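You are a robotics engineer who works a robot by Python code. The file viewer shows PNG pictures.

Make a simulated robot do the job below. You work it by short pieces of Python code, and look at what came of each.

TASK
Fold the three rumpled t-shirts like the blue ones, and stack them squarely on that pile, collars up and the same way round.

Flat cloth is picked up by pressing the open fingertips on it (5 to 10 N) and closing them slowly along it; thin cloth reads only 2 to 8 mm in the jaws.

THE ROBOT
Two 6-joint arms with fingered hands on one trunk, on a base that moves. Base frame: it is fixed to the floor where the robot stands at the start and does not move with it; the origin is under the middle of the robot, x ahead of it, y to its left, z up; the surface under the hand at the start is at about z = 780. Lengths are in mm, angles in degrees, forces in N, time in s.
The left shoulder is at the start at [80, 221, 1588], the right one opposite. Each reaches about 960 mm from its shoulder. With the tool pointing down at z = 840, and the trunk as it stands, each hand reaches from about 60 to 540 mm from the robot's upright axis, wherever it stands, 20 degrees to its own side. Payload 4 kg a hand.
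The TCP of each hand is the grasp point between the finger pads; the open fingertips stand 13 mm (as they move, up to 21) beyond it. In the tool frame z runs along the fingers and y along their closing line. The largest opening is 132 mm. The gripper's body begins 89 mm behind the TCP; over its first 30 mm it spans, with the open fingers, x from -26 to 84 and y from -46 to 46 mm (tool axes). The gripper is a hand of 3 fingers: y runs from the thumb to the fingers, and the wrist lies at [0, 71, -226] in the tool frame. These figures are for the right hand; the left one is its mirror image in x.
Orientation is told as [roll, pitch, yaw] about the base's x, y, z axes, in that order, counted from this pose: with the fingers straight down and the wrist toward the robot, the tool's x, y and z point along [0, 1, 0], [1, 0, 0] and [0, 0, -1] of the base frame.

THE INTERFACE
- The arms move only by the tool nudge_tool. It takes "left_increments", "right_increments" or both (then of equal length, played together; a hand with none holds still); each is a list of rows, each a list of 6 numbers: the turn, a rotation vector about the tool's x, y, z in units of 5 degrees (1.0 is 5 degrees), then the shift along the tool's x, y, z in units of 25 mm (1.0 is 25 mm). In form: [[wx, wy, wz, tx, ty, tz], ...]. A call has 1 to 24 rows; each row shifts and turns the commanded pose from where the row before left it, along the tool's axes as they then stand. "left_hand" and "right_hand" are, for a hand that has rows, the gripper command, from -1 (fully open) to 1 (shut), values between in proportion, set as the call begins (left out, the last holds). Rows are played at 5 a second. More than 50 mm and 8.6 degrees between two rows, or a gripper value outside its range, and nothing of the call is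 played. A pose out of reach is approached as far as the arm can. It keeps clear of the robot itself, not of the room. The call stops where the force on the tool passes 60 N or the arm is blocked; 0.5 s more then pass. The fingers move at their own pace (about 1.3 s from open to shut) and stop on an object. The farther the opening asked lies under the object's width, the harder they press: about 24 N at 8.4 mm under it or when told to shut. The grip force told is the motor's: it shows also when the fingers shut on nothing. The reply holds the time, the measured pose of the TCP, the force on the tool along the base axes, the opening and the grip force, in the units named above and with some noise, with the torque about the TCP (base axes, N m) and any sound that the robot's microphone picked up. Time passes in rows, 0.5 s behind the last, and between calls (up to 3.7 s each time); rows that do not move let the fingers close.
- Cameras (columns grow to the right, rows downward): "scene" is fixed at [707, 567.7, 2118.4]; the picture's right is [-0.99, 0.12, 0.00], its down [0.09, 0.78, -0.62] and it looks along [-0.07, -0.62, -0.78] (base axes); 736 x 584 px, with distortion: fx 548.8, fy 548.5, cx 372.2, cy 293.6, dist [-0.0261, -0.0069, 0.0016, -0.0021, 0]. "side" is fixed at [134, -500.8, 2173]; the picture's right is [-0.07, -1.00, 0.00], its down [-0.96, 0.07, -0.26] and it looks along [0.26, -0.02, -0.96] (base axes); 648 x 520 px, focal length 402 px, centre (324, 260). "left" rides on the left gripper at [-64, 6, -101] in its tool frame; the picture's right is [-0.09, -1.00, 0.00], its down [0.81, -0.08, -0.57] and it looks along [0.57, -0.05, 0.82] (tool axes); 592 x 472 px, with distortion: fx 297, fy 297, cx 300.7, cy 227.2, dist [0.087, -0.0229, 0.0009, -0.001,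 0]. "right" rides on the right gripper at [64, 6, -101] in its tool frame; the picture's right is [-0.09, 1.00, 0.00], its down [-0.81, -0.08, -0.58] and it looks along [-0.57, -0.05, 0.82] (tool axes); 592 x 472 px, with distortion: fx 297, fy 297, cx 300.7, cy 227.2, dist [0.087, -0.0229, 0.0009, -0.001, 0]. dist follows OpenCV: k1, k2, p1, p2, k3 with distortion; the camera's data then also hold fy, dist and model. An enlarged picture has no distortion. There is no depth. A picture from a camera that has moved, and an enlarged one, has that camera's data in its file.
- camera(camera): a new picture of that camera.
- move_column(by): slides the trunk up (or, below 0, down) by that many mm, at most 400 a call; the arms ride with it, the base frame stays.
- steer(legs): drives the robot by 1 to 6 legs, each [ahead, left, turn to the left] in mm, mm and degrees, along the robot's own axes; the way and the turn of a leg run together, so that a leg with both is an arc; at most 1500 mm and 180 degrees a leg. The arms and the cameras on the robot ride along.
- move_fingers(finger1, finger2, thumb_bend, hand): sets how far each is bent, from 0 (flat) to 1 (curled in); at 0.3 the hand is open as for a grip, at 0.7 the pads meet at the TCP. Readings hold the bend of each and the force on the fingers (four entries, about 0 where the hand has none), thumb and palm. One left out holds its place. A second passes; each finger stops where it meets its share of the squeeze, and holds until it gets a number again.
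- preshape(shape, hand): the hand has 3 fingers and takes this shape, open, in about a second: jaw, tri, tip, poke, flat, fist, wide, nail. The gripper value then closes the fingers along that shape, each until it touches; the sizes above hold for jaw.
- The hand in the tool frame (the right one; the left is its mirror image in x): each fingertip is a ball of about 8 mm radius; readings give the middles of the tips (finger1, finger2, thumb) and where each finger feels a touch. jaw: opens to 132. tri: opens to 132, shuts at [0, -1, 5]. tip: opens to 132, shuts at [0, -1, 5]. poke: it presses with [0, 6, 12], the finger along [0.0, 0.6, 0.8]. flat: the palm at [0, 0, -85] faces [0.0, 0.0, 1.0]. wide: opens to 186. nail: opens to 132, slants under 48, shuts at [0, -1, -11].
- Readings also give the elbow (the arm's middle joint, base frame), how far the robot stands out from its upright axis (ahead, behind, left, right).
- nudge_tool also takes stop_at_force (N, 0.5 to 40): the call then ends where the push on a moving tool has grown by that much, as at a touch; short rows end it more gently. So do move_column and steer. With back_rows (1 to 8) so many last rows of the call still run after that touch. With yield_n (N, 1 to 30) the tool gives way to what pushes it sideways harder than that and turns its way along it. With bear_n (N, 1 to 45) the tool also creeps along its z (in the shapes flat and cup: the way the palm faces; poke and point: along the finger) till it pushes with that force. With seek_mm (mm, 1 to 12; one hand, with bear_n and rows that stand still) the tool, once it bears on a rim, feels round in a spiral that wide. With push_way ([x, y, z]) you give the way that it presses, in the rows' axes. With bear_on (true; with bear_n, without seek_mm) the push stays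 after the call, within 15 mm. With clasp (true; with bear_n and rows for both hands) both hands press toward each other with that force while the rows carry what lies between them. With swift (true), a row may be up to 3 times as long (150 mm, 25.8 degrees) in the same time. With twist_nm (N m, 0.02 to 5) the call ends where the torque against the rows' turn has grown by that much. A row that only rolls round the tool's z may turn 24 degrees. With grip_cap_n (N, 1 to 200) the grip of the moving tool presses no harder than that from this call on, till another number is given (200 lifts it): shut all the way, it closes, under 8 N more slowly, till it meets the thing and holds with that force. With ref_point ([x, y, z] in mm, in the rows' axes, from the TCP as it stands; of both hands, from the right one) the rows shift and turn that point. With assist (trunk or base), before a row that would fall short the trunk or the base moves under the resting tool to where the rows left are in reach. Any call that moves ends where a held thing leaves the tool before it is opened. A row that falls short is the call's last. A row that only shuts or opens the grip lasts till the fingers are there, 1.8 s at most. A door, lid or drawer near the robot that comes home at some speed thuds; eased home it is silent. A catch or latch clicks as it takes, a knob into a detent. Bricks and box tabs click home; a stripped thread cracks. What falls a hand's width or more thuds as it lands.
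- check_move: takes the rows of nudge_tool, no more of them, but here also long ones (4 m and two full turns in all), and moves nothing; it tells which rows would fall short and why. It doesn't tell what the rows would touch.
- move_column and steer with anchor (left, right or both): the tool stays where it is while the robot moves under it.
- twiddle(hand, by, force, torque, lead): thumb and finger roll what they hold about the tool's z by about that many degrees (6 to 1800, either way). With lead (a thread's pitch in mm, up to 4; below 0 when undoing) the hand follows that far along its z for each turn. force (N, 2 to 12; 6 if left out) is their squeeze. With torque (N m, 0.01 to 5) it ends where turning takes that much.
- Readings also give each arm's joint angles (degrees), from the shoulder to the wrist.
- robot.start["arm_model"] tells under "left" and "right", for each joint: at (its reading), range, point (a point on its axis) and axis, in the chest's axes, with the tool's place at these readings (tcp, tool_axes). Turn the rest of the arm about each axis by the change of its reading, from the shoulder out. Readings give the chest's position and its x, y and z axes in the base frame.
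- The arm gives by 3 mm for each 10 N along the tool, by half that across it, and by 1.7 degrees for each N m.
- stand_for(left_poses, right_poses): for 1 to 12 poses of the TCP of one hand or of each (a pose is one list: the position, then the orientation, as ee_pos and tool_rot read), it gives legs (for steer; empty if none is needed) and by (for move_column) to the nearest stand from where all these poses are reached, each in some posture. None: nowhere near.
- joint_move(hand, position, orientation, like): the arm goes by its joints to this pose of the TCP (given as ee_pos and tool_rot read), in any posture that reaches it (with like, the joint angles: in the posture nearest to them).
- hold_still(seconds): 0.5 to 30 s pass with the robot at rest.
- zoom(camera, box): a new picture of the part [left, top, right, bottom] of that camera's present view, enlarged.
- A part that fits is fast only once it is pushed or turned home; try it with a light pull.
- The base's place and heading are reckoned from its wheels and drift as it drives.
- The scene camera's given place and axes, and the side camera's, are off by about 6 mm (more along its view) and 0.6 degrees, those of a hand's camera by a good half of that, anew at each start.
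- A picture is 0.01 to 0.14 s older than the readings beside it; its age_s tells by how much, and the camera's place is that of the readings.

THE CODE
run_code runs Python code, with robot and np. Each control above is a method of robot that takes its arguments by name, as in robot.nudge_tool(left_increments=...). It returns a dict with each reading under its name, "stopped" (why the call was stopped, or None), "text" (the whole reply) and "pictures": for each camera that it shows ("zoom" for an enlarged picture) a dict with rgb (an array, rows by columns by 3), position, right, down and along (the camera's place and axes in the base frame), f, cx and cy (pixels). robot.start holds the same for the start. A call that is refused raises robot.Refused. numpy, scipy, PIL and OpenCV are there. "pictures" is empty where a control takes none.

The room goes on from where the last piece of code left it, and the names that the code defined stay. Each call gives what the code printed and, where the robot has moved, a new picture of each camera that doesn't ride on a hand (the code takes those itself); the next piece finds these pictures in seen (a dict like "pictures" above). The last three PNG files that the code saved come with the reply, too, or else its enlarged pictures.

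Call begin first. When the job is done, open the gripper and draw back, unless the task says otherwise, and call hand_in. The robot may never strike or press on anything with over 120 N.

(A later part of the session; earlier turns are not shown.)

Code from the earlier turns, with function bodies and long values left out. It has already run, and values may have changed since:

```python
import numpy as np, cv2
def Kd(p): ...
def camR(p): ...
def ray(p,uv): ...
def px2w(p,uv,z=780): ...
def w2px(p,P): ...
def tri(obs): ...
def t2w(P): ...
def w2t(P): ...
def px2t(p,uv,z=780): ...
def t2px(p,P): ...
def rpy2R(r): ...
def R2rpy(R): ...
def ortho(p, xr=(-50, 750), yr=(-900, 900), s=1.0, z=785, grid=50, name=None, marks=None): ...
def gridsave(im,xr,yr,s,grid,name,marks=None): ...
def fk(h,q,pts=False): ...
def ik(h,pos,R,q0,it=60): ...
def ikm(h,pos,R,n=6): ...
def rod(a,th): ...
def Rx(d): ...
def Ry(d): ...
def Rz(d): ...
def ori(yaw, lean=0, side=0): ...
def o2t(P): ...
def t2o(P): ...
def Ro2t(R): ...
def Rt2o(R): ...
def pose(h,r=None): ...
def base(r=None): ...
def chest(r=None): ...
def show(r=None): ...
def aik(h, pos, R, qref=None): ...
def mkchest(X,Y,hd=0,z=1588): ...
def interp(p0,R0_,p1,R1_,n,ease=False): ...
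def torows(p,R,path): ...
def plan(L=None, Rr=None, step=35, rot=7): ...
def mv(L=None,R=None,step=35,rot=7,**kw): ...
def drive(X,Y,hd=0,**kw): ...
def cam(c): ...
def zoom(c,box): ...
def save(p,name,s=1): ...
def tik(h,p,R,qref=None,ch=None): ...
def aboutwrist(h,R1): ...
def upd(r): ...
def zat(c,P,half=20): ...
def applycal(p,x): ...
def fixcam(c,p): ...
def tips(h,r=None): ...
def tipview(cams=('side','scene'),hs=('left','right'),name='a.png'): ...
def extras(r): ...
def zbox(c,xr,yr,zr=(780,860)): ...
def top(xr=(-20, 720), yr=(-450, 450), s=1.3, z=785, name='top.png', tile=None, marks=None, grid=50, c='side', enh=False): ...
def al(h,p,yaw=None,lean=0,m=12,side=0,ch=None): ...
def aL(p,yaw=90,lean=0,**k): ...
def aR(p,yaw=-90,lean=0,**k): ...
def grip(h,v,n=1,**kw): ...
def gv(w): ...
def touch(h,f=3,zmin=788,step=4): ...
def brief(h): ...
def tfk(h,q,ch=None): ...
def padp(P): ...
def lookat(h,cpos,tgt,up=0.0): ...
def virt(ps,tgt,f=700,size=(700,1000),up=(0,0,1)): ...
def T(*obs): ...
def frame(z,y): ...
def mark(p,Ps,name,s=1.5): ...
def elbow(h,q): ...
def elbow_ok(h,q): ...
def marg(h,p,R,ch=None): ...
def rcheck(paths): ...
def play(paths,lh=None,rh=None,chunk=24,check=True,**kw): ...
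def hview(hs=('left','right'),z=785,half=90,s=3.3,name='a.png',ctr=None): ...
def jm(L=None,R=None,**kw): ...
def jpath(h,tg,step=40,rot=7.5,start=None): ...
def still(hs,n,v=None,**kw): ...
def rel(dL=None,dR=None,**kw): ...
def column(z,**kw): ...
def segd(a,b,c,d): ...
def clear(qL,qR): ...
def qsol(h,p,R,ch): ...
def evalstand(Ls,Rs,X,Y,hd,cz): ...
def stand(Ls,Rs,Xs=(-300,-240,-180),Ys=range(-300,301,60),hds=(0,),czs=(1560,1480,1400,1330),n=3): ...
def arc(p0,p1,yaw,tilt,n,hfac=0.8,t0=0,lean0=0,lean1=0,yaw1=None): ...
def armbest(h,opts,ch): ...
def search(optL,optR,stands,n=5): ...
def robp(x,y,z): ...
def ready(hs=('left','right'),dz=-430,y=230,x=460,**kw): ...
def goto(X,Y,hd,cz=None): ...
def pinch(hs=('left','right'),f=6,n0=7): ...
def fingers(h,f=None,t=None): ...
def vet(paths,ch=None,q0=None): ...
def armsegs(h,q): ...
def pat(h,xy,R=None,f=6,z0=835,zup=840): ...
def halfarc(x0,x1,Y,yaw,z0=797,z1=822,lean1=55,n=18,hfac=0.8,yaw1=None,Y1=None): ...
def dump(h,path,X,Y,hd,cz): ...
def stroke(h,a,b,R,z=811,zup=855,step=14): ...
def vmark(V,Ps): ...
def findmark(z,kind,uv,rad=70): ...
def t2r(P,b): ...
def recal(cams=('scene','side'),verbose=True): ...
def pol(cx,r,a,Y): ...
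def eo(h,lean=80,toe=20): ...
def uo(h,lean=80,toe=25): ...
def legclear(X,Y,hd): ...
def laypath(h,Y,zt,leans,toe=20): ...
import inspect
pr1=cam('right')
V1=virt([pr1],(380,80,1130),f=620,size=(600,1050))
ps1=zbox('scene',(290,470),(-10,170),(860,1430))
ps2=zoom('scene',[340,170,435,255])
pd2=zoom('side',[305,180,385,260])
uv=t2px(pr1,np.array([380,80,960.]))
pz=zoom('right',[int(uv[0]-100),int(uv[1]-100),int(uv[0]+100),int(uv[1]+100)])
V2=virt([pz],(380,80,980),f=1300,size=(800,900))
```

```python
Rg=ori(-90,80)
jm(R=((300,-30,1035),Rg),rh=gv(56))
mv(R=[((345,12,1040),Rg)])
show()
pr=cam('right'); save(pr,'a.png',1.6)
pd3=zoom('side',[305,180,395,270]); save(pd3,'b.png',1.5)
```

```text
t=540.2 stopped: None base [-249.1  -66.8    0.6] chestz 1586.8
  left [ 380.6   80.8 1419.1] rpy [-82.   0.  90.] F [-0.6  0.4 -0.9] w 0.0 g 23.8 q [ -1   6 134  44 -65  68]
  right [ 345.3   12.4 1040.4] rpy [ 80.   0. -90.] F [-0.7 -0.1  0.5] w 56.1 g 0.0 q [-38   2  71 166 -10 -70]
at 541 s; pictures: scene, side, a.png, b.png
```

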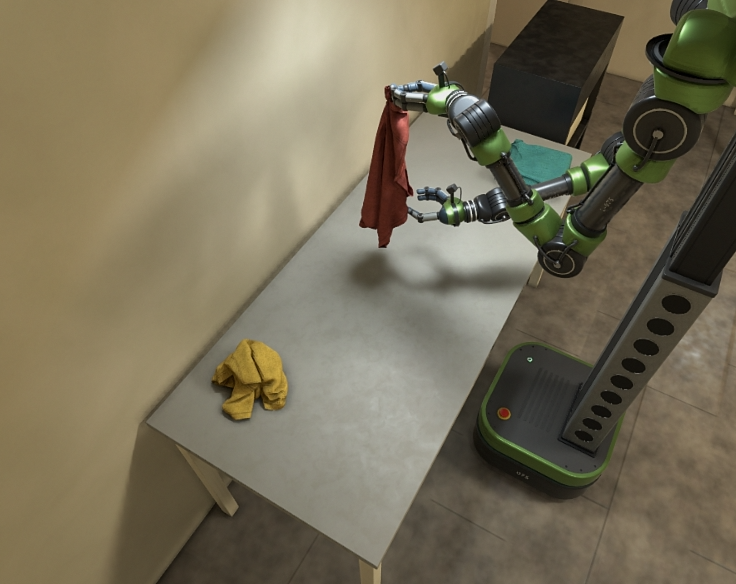

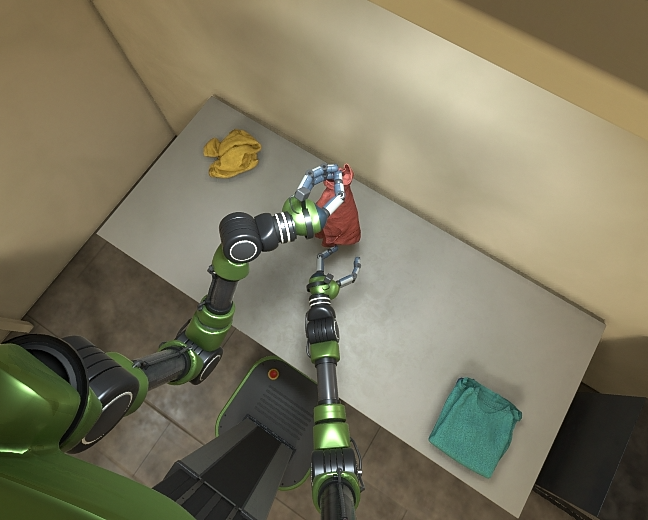

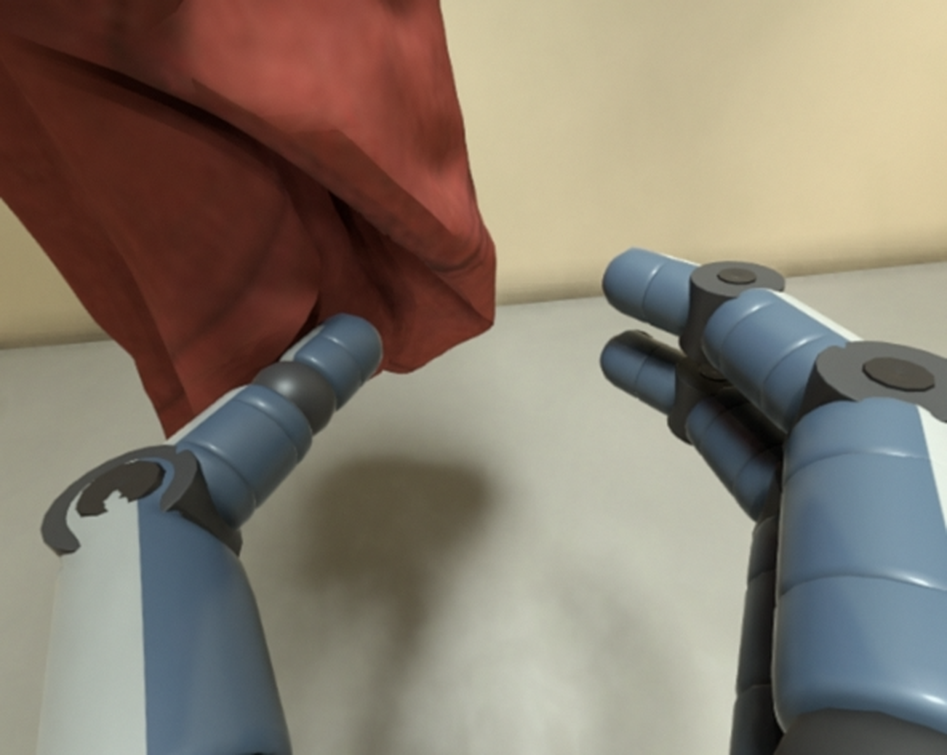

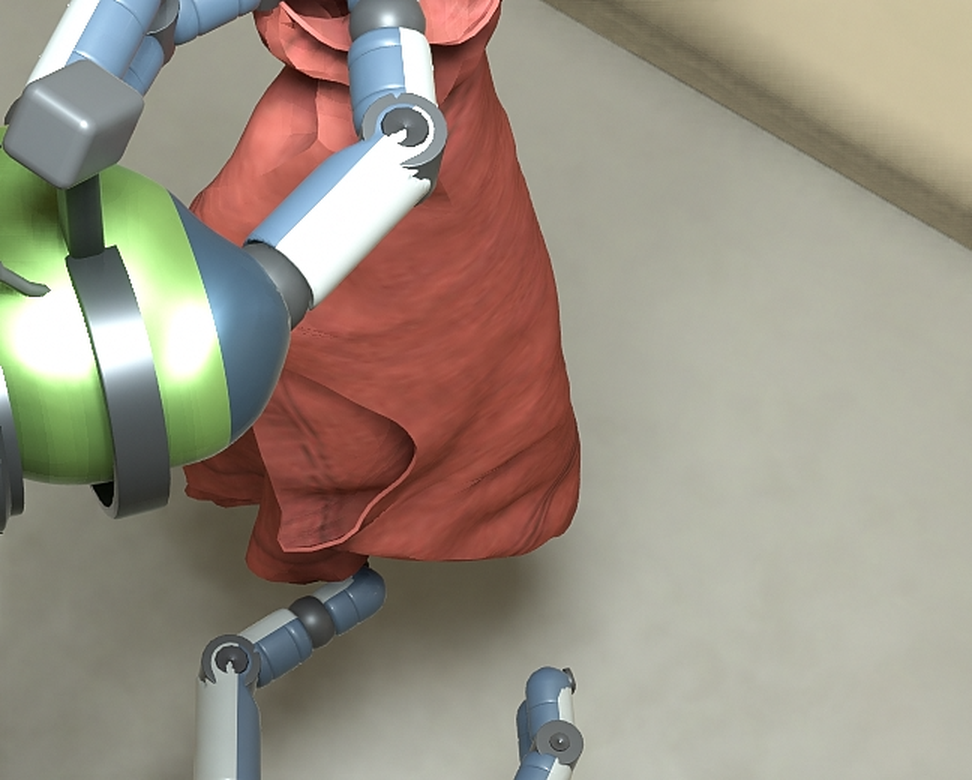

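```python
P=T((V2,(515,338)),(pr,(436/1.6,272/1.6)))
```

```text
[ 389.   27. 1033.] [0.6 0.6]
at 541 s; pictures: none, as the robot has not moved
```

```python
mv(R=[((404,25,1040),Rg)],step=20)
pr=cam('right'); save(pr,'a.png',1.4)
grip('right',1,n=2)
show()
pr=cam('right'); save(pr,'b.png',1.4)
```

```text
t=545.8 stopped: None base [-249.1  -66.8    0.6] chestz 1586.7
  left [ 380.8   80.7 1418.9] rpy [-82.   0.  90.] F [0. 0. 0.] w 0.0 g 23.6 q [ -1   6 134  44 -65  68]
  right [ 403.7   26.5 1039.7] rpy [ 80.   0. -90.] F [ 0.2 -0.1  0.4] w 3.7 g 0.1 q [-34  12  58 154 -13 -59]
at 546 s; pictures: scene, side, a.png, b.png
```

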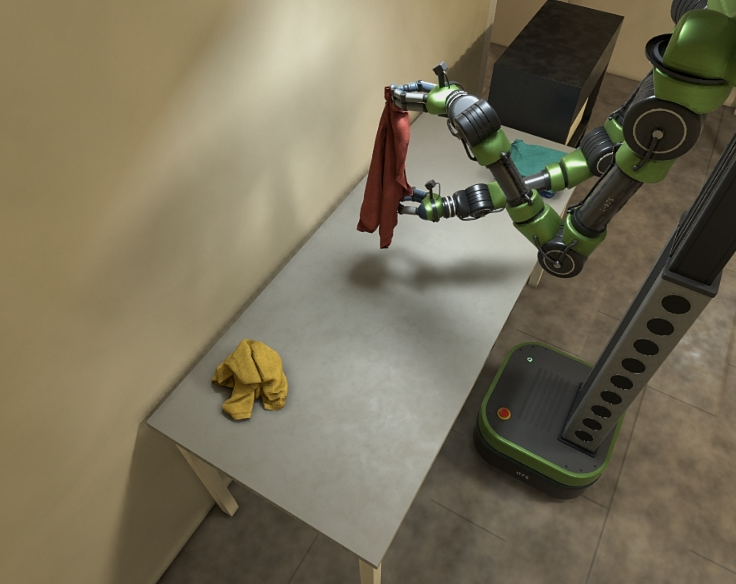

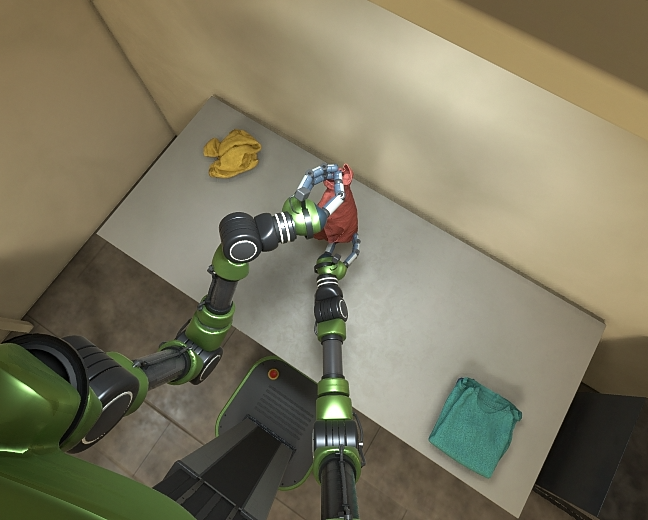

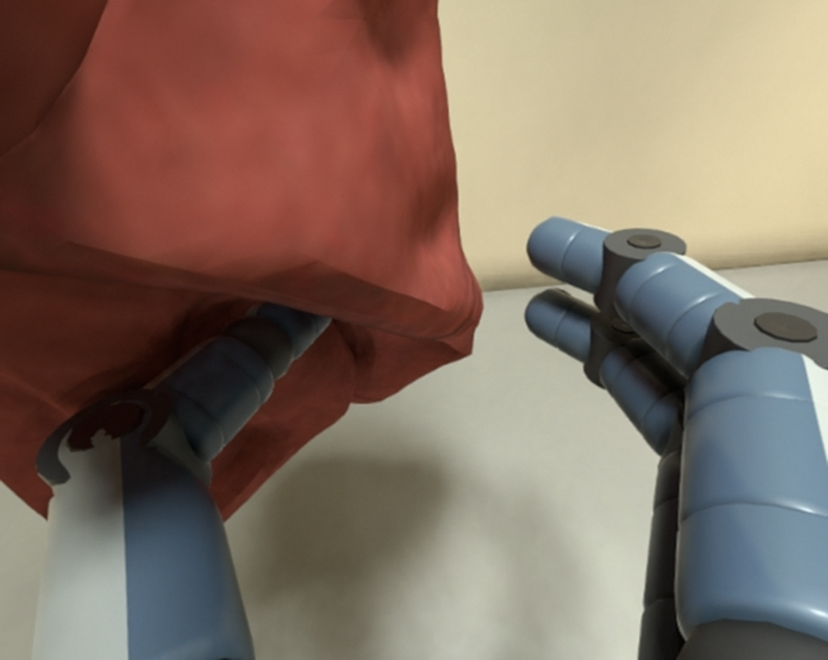

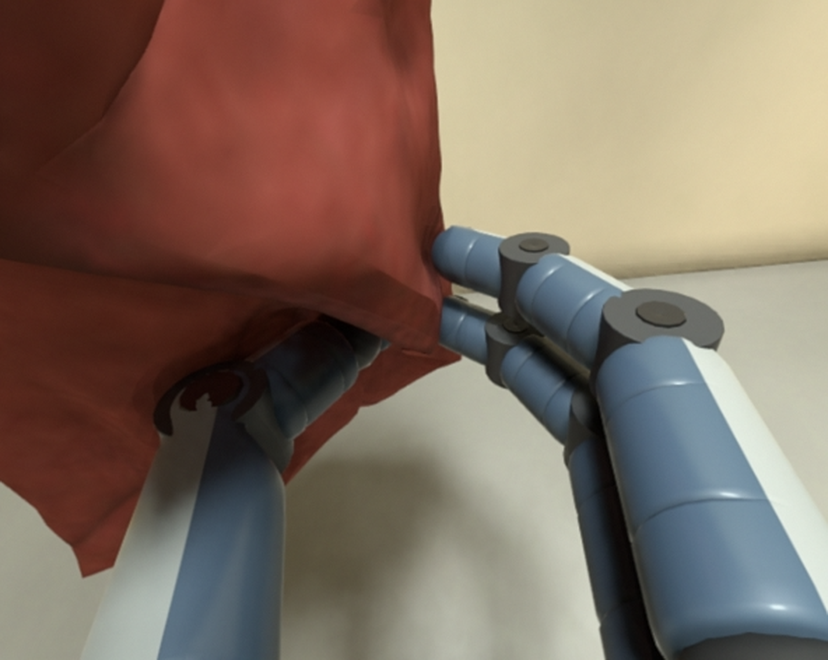

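```python
still(['right'],2)
show()
mv(L=[((380,90,1415),None),((380,105,1410),None),((380,120,1405),None),((380,130,1400),None)],
   R=[((400,-45,1100),ori(-90,72)),((395,-130,1180),ori(-90,68)),((388,-200,1290),ori(-90,72)),((380,-228,1400),ori(-90,82))])
show()
ps1=zbox('scene',(290,470),(-300,200),(860,1430)); save(ps1,'b.png',1.6)
```

```text
t=550.8 stopped: None base [-249.1  -66.8    0.6] chestz 1586.7
  left [ 380.8   80.7 1418.9] rpy [-82.   0.  90.] F [ 0.3  0.2 -1.3] w 0.0 g 24.0 q [ -1   6 134  44 -65  68]
  right [ 403.7   26.4 1039.7] rpy [ 80.   0. -90.] F [-0.1  0.1 -0.1] w 0.2 g 11.8 q [-34  12  58 154 -13 -59]
VET right row 0 jump [-34.  12.   0.  58. 154. -13. -59.] [-31.   8.   0.  70. 105.  -9.  -8.]
Traceback (most recent call last):
  File "code130", line 3, in <module>
    mv(L=[((380,90,1415),None),((380,105,1410),None),((380,120,1405),None),((380,130,1400),None)],
    ~~^^^^^^^^^^^^^^^^^^^^^^^^^^^^^^^^^^^^^^^^^^^^^^^^^^^^^^^^^^^^^^^^^^^^^^^^^^^^^^^^^^^^^^^^^^^^
  File "code32", line 39, in play
    if check and not (vet(paths) and rcheck(paths)): raise Exception('vet failed')
                                                     ^^^^^^^^^^^^^^^^^^^^^^^^^^^^^
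Exception: vet failed
at 551 s; pictures: scene, side
```

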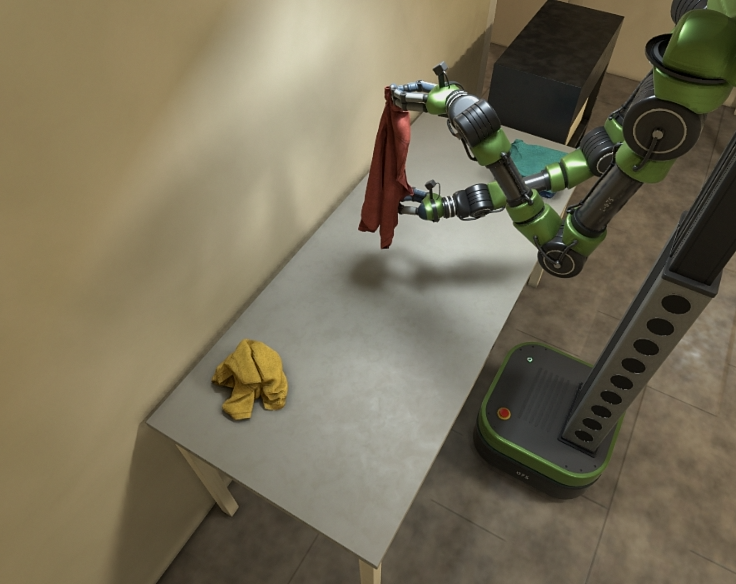

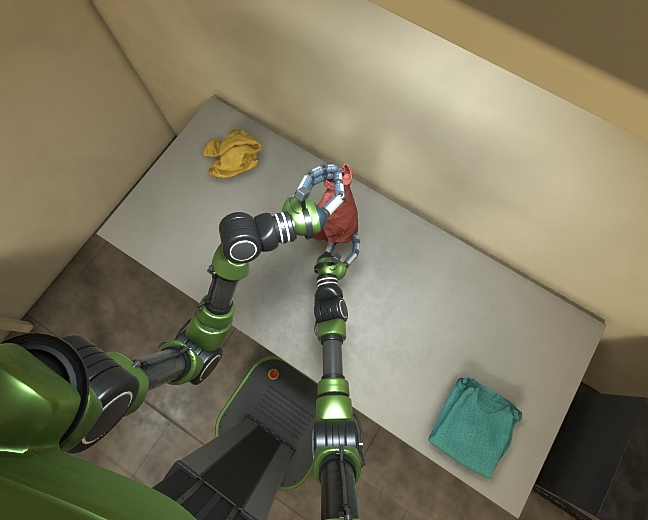

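```python
t=((395,-110,1185),ori(-90,62))
v=jpath('right',t,step=36)
pl=pose('left')[0]
print([int(np.linalg.norm(p-pl)) for p,_ in v]); print([tuple(p.round().astype(int)) for p,_ in v][::2])
if max(np.linalg.norm(p-pl) for p,_ in v)<392:
    jm(R=t,grip_cap_n=24)
    mv(L=[((380,110,1410),None),((380,130,1400),None)],R=[((388,-195,1290),ori(-90,72)),((380,-228,1400),ori(-90,82))])
    show()
    ps1=zbox('scene',(290,470),(-300,200),(860,1430)); save(ps1,'b.png',1.6)
```

```text
[349, 314, 279, 251, 252, 265, 283, 302]
[(np.int64(411), np.int64(28), np.int64(1075)), (np.int64(414), np.int64(32), np.int64(1146)), (np.int64(403), np.int64(-5), np.int64(1182)), (np.int64(399), np.int64(-74), np.int64(1183))]
t=558.9 stopped: None base [-249.1  -66.8    0.6] chestz 1587.6
  left [ 379.8  129.2 1398.6] rpy [-82.   0.  90.] F [-0.5 -0.3 -0.5] w 0.0 g 24.2 q [  8   4 131  54 -67  60]
  right [ 379.8 -228.1 1398.9] rpy [ 82.   0. -90.] F [ 0.6  0.2 -0.1] w 0.2 g 23.7 q [  3   3 132  49 -64  63]
at 559 s; pictures: scene, side, b.png
```

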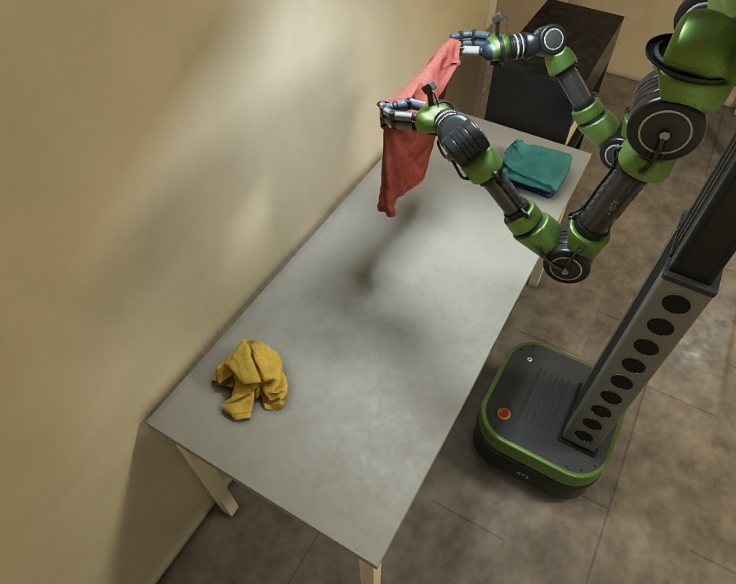

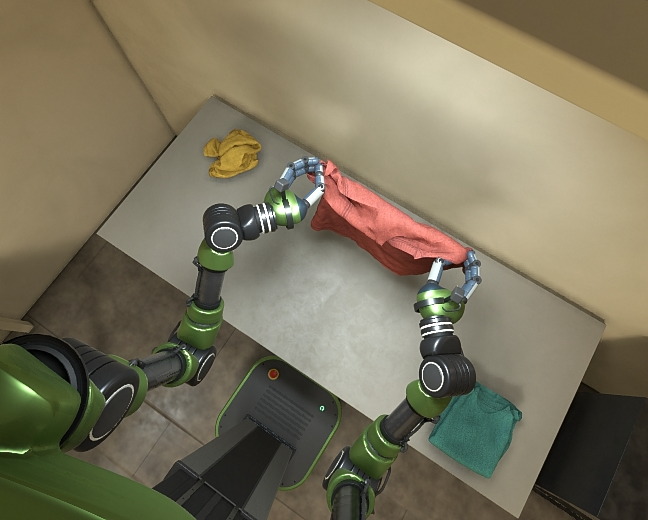

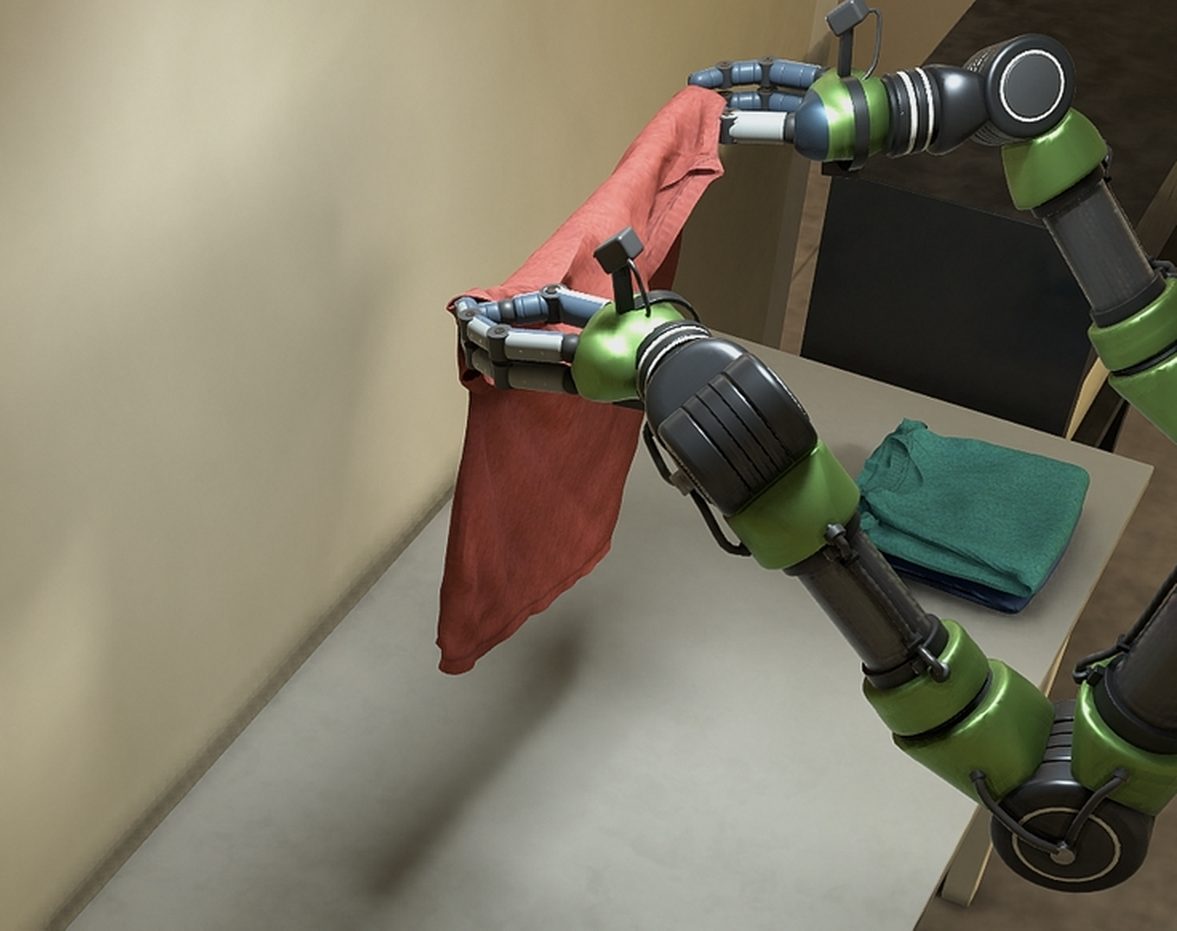

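```python
print(Rz(90).round(2))
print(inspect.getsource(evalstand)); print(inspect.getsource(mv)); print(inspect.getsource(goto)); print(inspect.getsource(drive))
for hd,bx,by in[(-30,-170,330),(-35,-180,360),(-40,-180,380)]:
  for lean in(50,60,70):
    Ls=[((560,100,1260),Rz(hd)@ori(90,75))]; Rs=[((205,100,1260),Rz(hd)@ori(-90,lean))]
    print(hd,lean,evalstand(Ls,Rs,bx,by,hd,1588))
```

```text
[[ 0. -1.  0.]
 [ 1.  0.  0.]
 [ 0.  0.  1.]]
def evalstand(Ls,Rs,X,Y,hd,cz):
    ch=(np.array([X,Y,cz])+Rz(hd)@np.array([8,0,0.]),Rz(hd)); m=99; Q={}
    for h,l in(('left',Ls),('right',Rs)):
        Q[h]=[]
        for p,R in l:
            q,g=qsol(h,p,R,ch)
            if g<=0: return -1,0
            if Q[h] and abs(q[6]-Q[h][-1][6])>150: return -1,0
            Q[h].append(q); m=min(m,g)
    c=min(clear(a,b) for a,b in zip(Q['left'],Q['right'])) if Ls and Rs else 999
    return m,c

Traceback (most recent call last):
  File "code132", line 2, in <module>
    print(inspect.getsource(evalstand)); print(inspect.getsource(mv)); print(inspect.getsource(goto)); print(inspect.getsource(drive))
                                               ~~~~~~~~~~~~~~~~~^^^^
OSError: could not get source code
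at 559 s; pictures: none, as the robot has not moved
```

```python
for hd,bx,by in[(-30,-170,330),(-35,-180,360),(-40,-180,380),(-45,-200,400)]:
  for lean in(40,55,70):
    Ls=[((560,100,1260),Rz(hd)@ori(90,75))]; Rs=[((205,100,1260),Rz(hd)@ori(-90,lean))]
    print(hd,lean,evalstand(Ls,Rs,bx,by,hd,1588))
print('low')
for hd,bx,by,cz in[(-35,-180,-40,1400),(-35,-180,-40,1480),(-35,-180,-40,1330),(-35,-180,0,1400)]:
  for lean in(30,45):
    Ls=[((560,-300,850),Rz(hd)@ori(90,lean+10))]; Rs=[((205,-300,850),Rz(hd)@ori(-90,lean))]
    print(hd,cz,lean,evalstand(Ls,Rs,bx,by,hd,cz))
```

```text
-30 40 (np.float64(3.122066245655162), np.float64(168.84646148487866))
-30 55 (np.float64(3.0406500894013107), np.float64(163.9946394937848))
-30 70 (np.float64(7.200978638577567), np.float64(160.0747899338274))
-35 40 (np.float64(7.963633048205452), np.float64(178.44250734109784))
-35 55 (np.float64(7.340989138458156), np.float64(172.7371406456944))
-35 70 (np.float64(10.914982489062481), np.float64(166.61687144195005))
-40 40 (np.float64(11.643705895220819), np.float64(186.4150124491361))
-40 55 (np.float64(10.828451714324501), np.float64(178.04960958668823))
-40 70 (np.float64(14.115713893490579), np.float64(170.81098256212934))
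-45 40 (np.float64(19.035331450458216), np.float64(188.67811144487058))
-45 55 (np.float64(17.81375418678448), np.float64(177.59830983820615))
-45 70 (np.float64(20.578264165248356), np.float64(167.67471514204186))
low
-35 1400 30 (np.float64(36.23489529997835), np.float64(188.49343657379694))
-35 1400 45 (np.float64(30.758282363450064), np.float64(184.0070219444881))
-35 1480 30 (np.float64(38.189819182863545), np.float64(218.01856444529966))
-35 1480 45 (np.float64(18.66040930833509), np.float64(209.9589815122519))
-35 1330 30 (np.float64(26.146451725246322), np.float64(173.81671971270202))
-35 1330 45 (np.float64(25.779216473496717), np.float64(170.6438867988291))
-35 1400 30 (np.float64(37.04536190159388), np.float64(204.57672773038416))
-35 1400 45 (np.float64(34.2755076201442), np.float64(197.9600767763531))
at 559 s; pictures: none, as the robot has not moved
```

```python
goto(-200,400,-45)
H=Rz(-45)
mv(L=[((560,110,1270),H@ori(90,75))],R=[((203,110,1270),H@ori(-90,60))])
show()
mv(L=[((560,110,1215),H@ori(90,70)),((560,20,1130),H@ori(90,65))],R=[((203,110,1215),H@ori(-90,58)),((203,20,1130),H@ori(-90,52))])
show()
```

```text
t=570.0 stopped: None base [-198.9  399.9  -44.9] chestz 1587.9
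  left [ 561.2  110.3 1269.1] rpy [-75.   0.  45.] F [-0.7 -0.4 -0.1] w 0.0 g 24.1 q [ 22  17  95  68 -70  38]
  right [ 202.8  109.2 1269.1] rpy [  60.    0. -135.] F [ 0.6 -0.4  0. ] w 0.2 g 23.5 q [-47  -4 130  -4 -58 113]
t=572.5 stopped: None base [-198.9  399.9  -44.9] chestz 1587.9
  left [ 557.7   20.4 1133. ] rpy [-65.  -0.  45.] F [0.3 0.4 0.3] w 0.0 g 24.7 q [ 13  24  67  67 -58  30]
  right [ 202.3   21.6 1130.2] rpy [  52.   -0. -135.] F [ 0.6 -0.3 -0.9] w 0.2 g 23.9 q [-30  -6 113  21 -48  94]
at 573 s; pictures: scene, side
```

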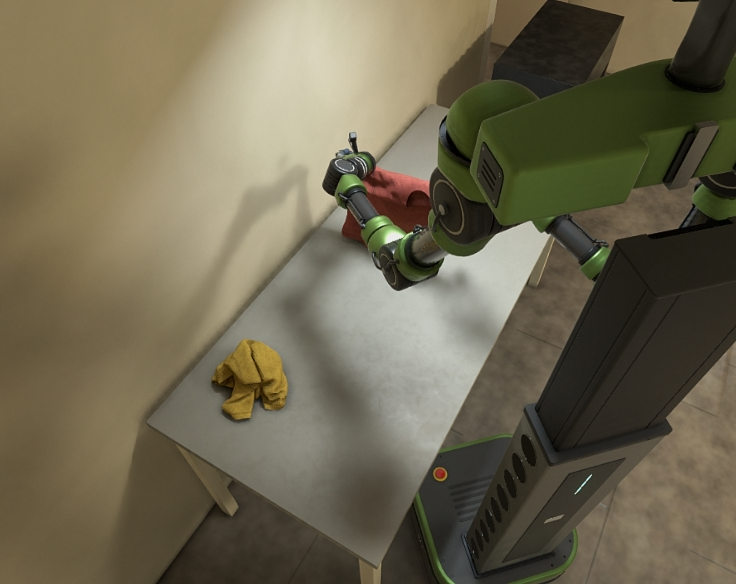

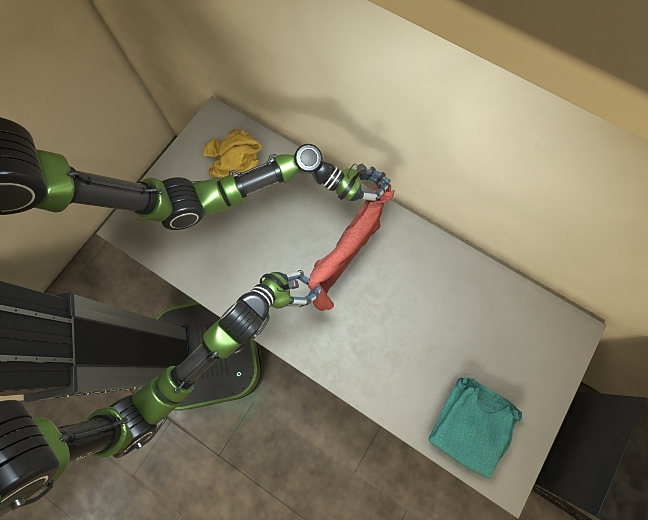

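```python
goto(-200,270,-45)
column(1488)
goto(-200,130,-45)
column(1400)
pl=pose('left')[0]; pr_=pose('right')[0]; print(pl,pr_)
mv(L=[((560,-300,900),H@ori(90,55))],R=[((203,-300,900),H@ori(-90,42))])
show()
top(xr=(-20,720),yr=(-480,300),s=1.3,name='a.png')
```

```text
[ 557.40949359 -241.32434915  944.3       ] [ 201.51792055 -242.54017686  942.6       ]
t=586.1 stopped: None base [-199.7  139.7  -44.8] chestz 1399.5
  left [ 560.1 -298.5  899. ] rpy [-55.   0.  45.] F [-0.5  0.8  0.9] w 0.0 g 24.2 q [  8  36  46  64 -53  33]
  right [ 205.5 -298.5  898.1] rpy [  42.    0. -135.] F [ 0.2 -0.1  0.3] w 0.2 g 23.9 q [-20   0 103  31 -57  88]
at 586 s; pictures: scene, side, a.png
```

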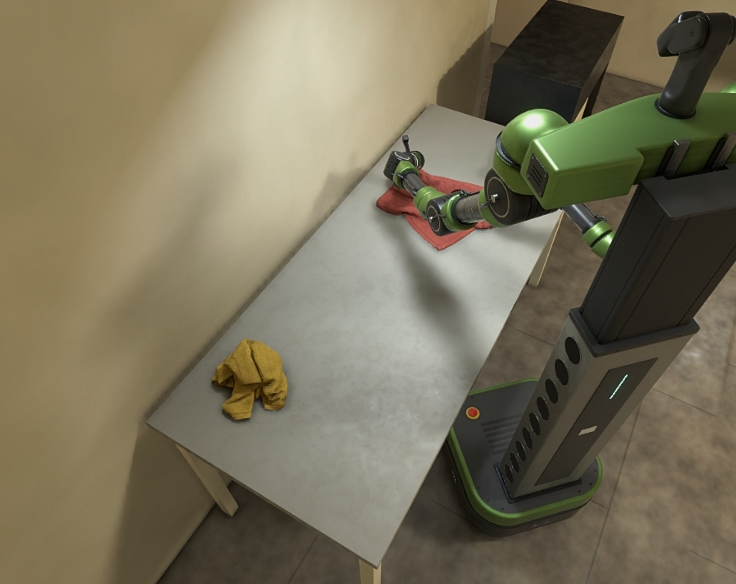

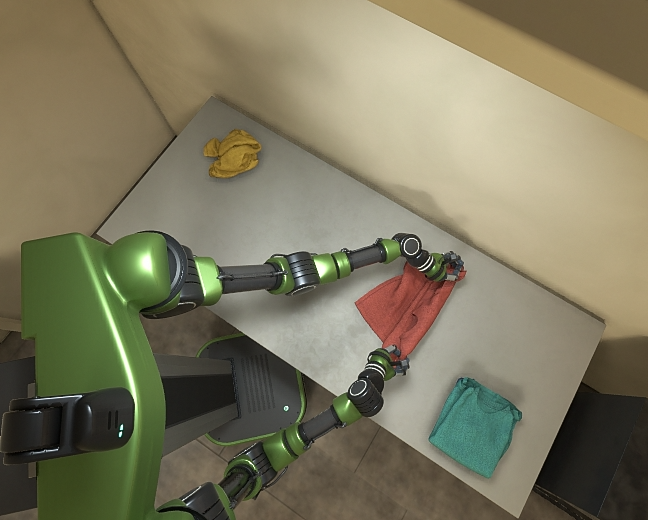

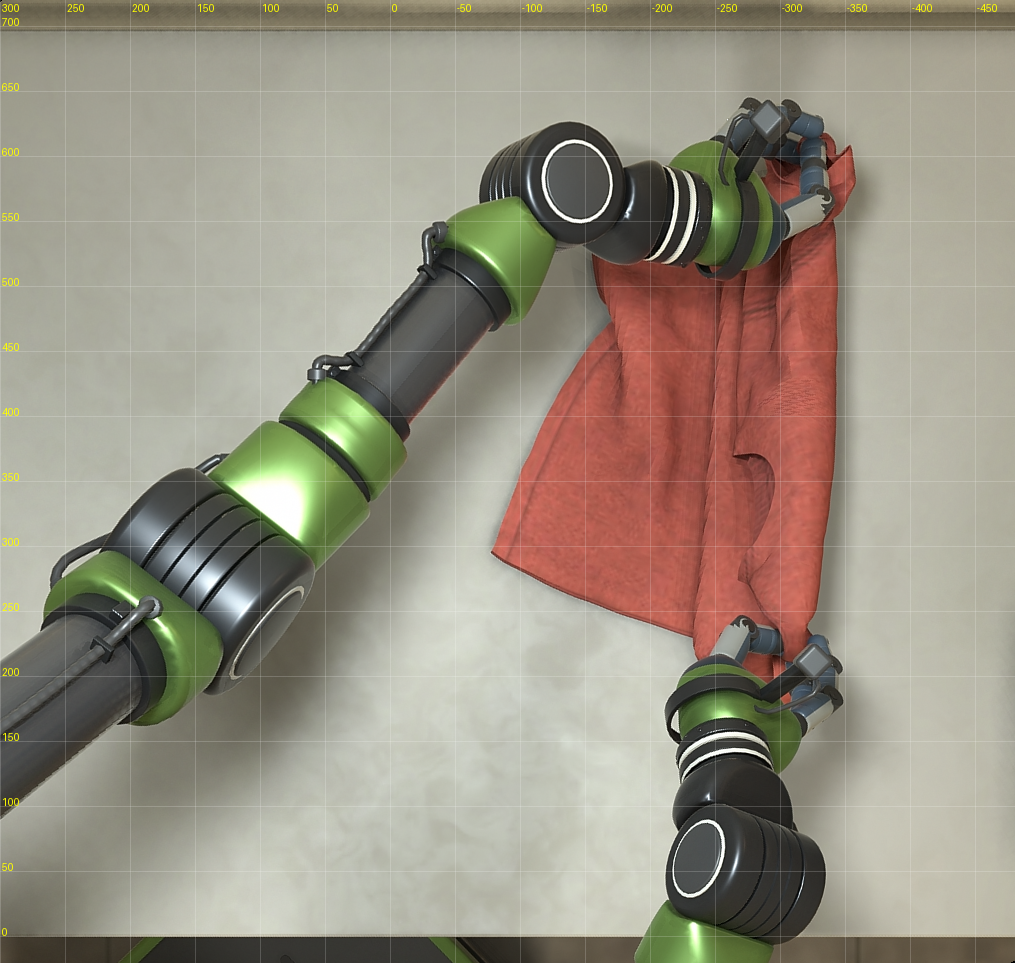

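```python
p=zbox('scene',(250,620),(-330,-40),(780,800)); save(p,'a.png',1.5)
p=cam('left'); save(p,'b.png',1.5)
```

```text
at 586 s; pictures: a.png, b.png
```

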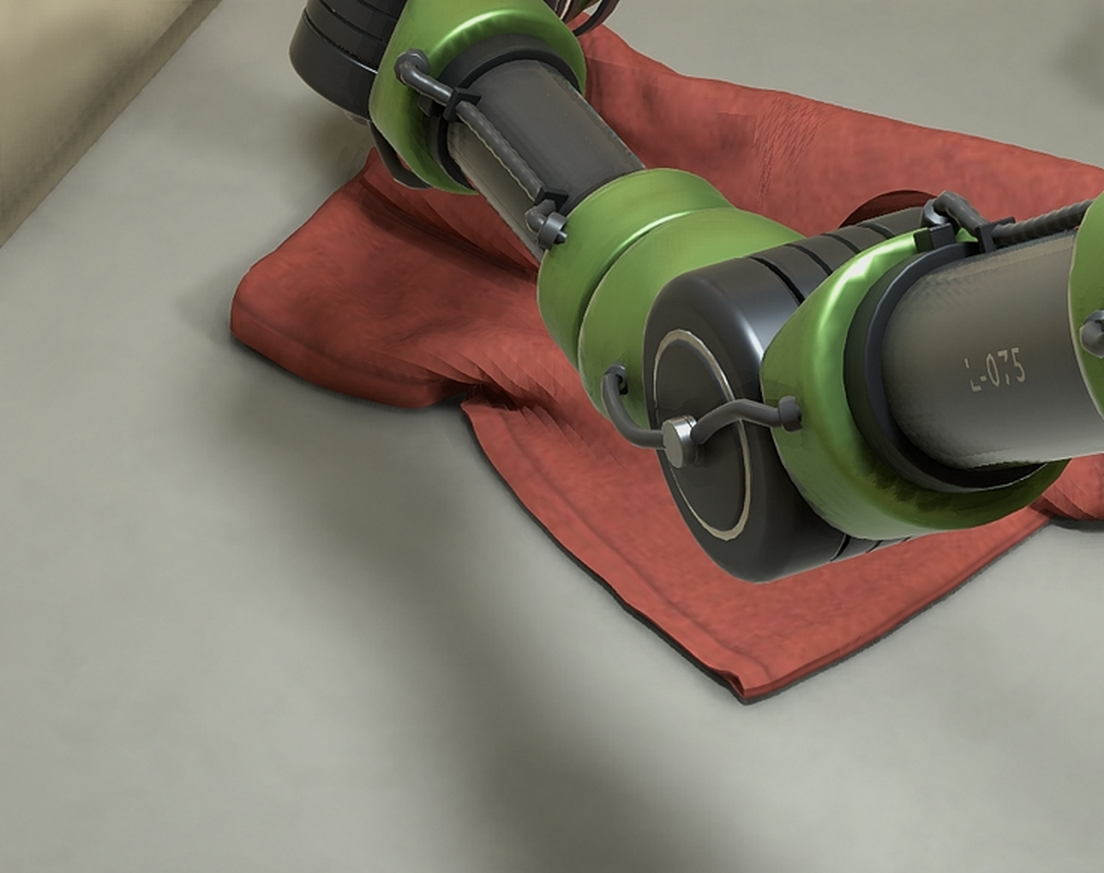

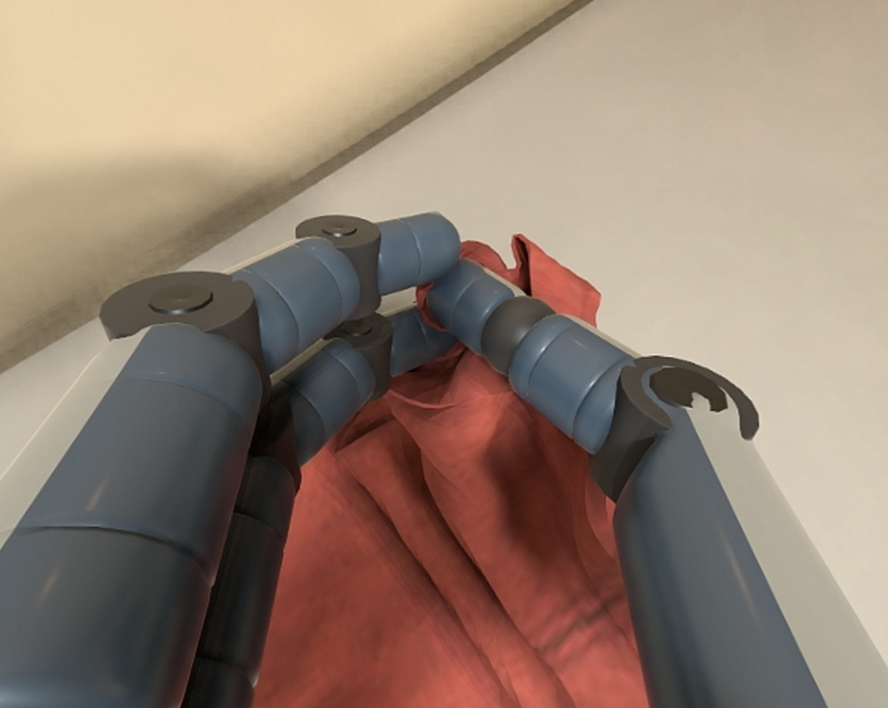

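```python
mv(L=[((555,-345,830),H@ori(90,45))],R=[((205,-345,830),H@ori(-90,35))])
grip(['left','right'],gv(70),n=3)
mv(L=[((530,-320,900),H@ori(90,45)),((400,-200,980),H@ori(90,40))],R=[((185,-325,900),H@ori(-90,35)),((130,-330,980),H@ori(-90,35))])
show()
column(1480)
goto(-230,-120,0)
show()
top(xr=(-20,720),yr=(-480,300),s=1.3,name='a.png')
```

```text
VET left row 1 out of reach [ 557. -330.  853.]
Traceback (most recent call last):
  File "code137", line 1, in <module>
    mv(L=[((555,-345,830),H@ori(90,45))],R=[((205,-345,830),H@ori(-90,35))])
    ~~^^^^^^^^^^^^^^^^^^^^^^^^^^^^^^^^^^^^^^^^^^^^^^^^^^^^^^^^^^^^^^^^^^^^^^
  File "code32", line 39, in play
    if check and not (vet(paths) and rcheck(paths)): raise Exception('vet failed')
                                                     ^^^^^^^^^^^^^^^^^^^^^^^^^^^^^
Exception: vet failed
at 586 s; pictures: none, as the robot has not moved
```

```python
goto(-200,90,-45)
column(1335)
grip(['left','right'],gv(70),n=3)
pl=pose('left')[0]; pr_=pose('right')[0]; print(pl,pr_)
mv(L=[(pl+(-30,30,70),None),((400,-200,930),H@ori(90,45))],R=[(pr_+(-25,20,70),None),((130,-340,930),H@ori(-90,40))])
column(1480)
goto(-300,-150,0)
show()
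top(xr=(-20,720),yr=(-480,300),s=1.3,name='a.png')
```

```text
[ 561.26491337 -349.14506023  834.1       ] [ 204.27616091 -347.82195168  833.8       ]
t=600.1 stopped: None base [-297.1 -149.6   -0.4] chestz 1479.5
  left [ 329.5   64.4 1074.3] rpy [-45.  -0.  89.] F [-0.1 -0.2  0.4] w 69.5 g 0.2 q [ 10   5 113  47 -83  72]
  right [ 233.1 -223.9 1073.4] rpy [ 40.   0. -91.] F [0.6 0.5 0. ] w 69.9 g 0.0 q [-15  -5 126  31 -76  95]
at 600 s; pictures: scene, side, a.png
```

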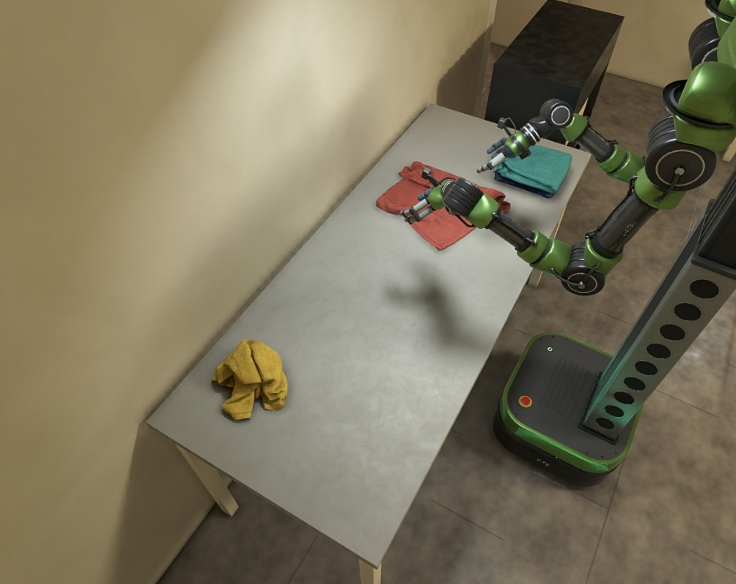

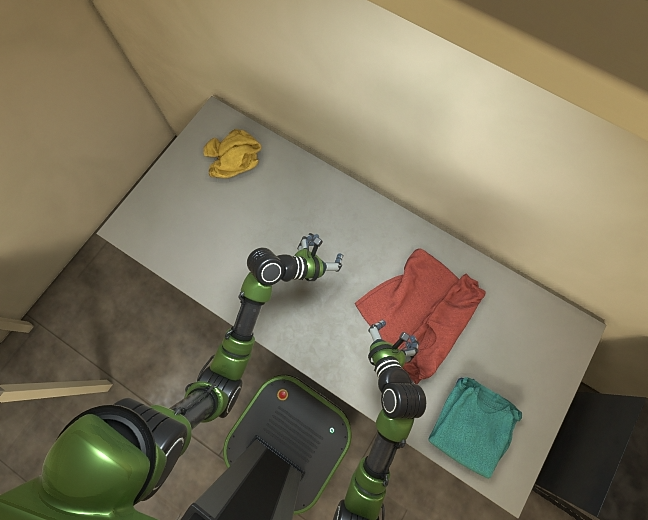

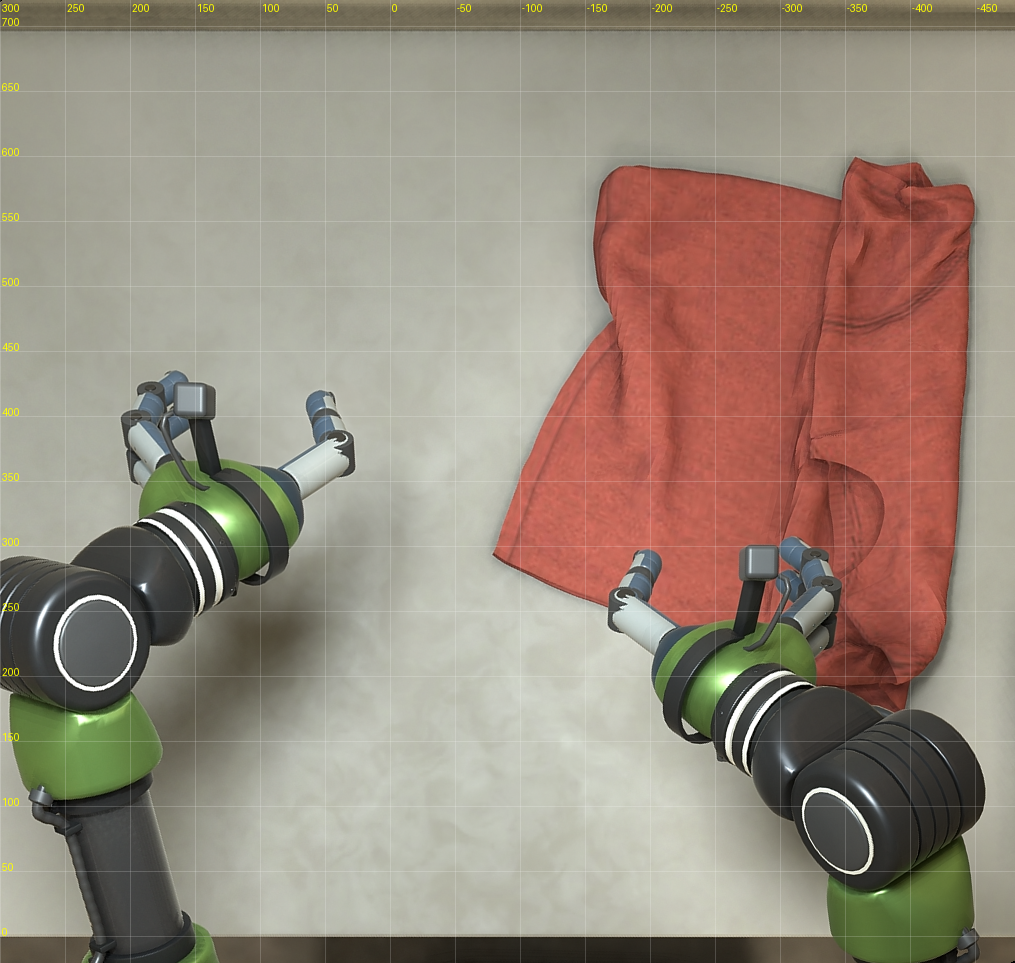

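```python
recal()
top(xr=(420,620),yr=(-300,-100),s=4.5,name='a.png',grid=20,enh=True)
p=zbox('scene',(450,600),(-260,-140),(780,800)); save(p,'b.png',1.5)
```

```text
recal ['red', 'led'] [-4.42 -0.41  0.11]
at 600 s; pictures: a.png, b.png
```

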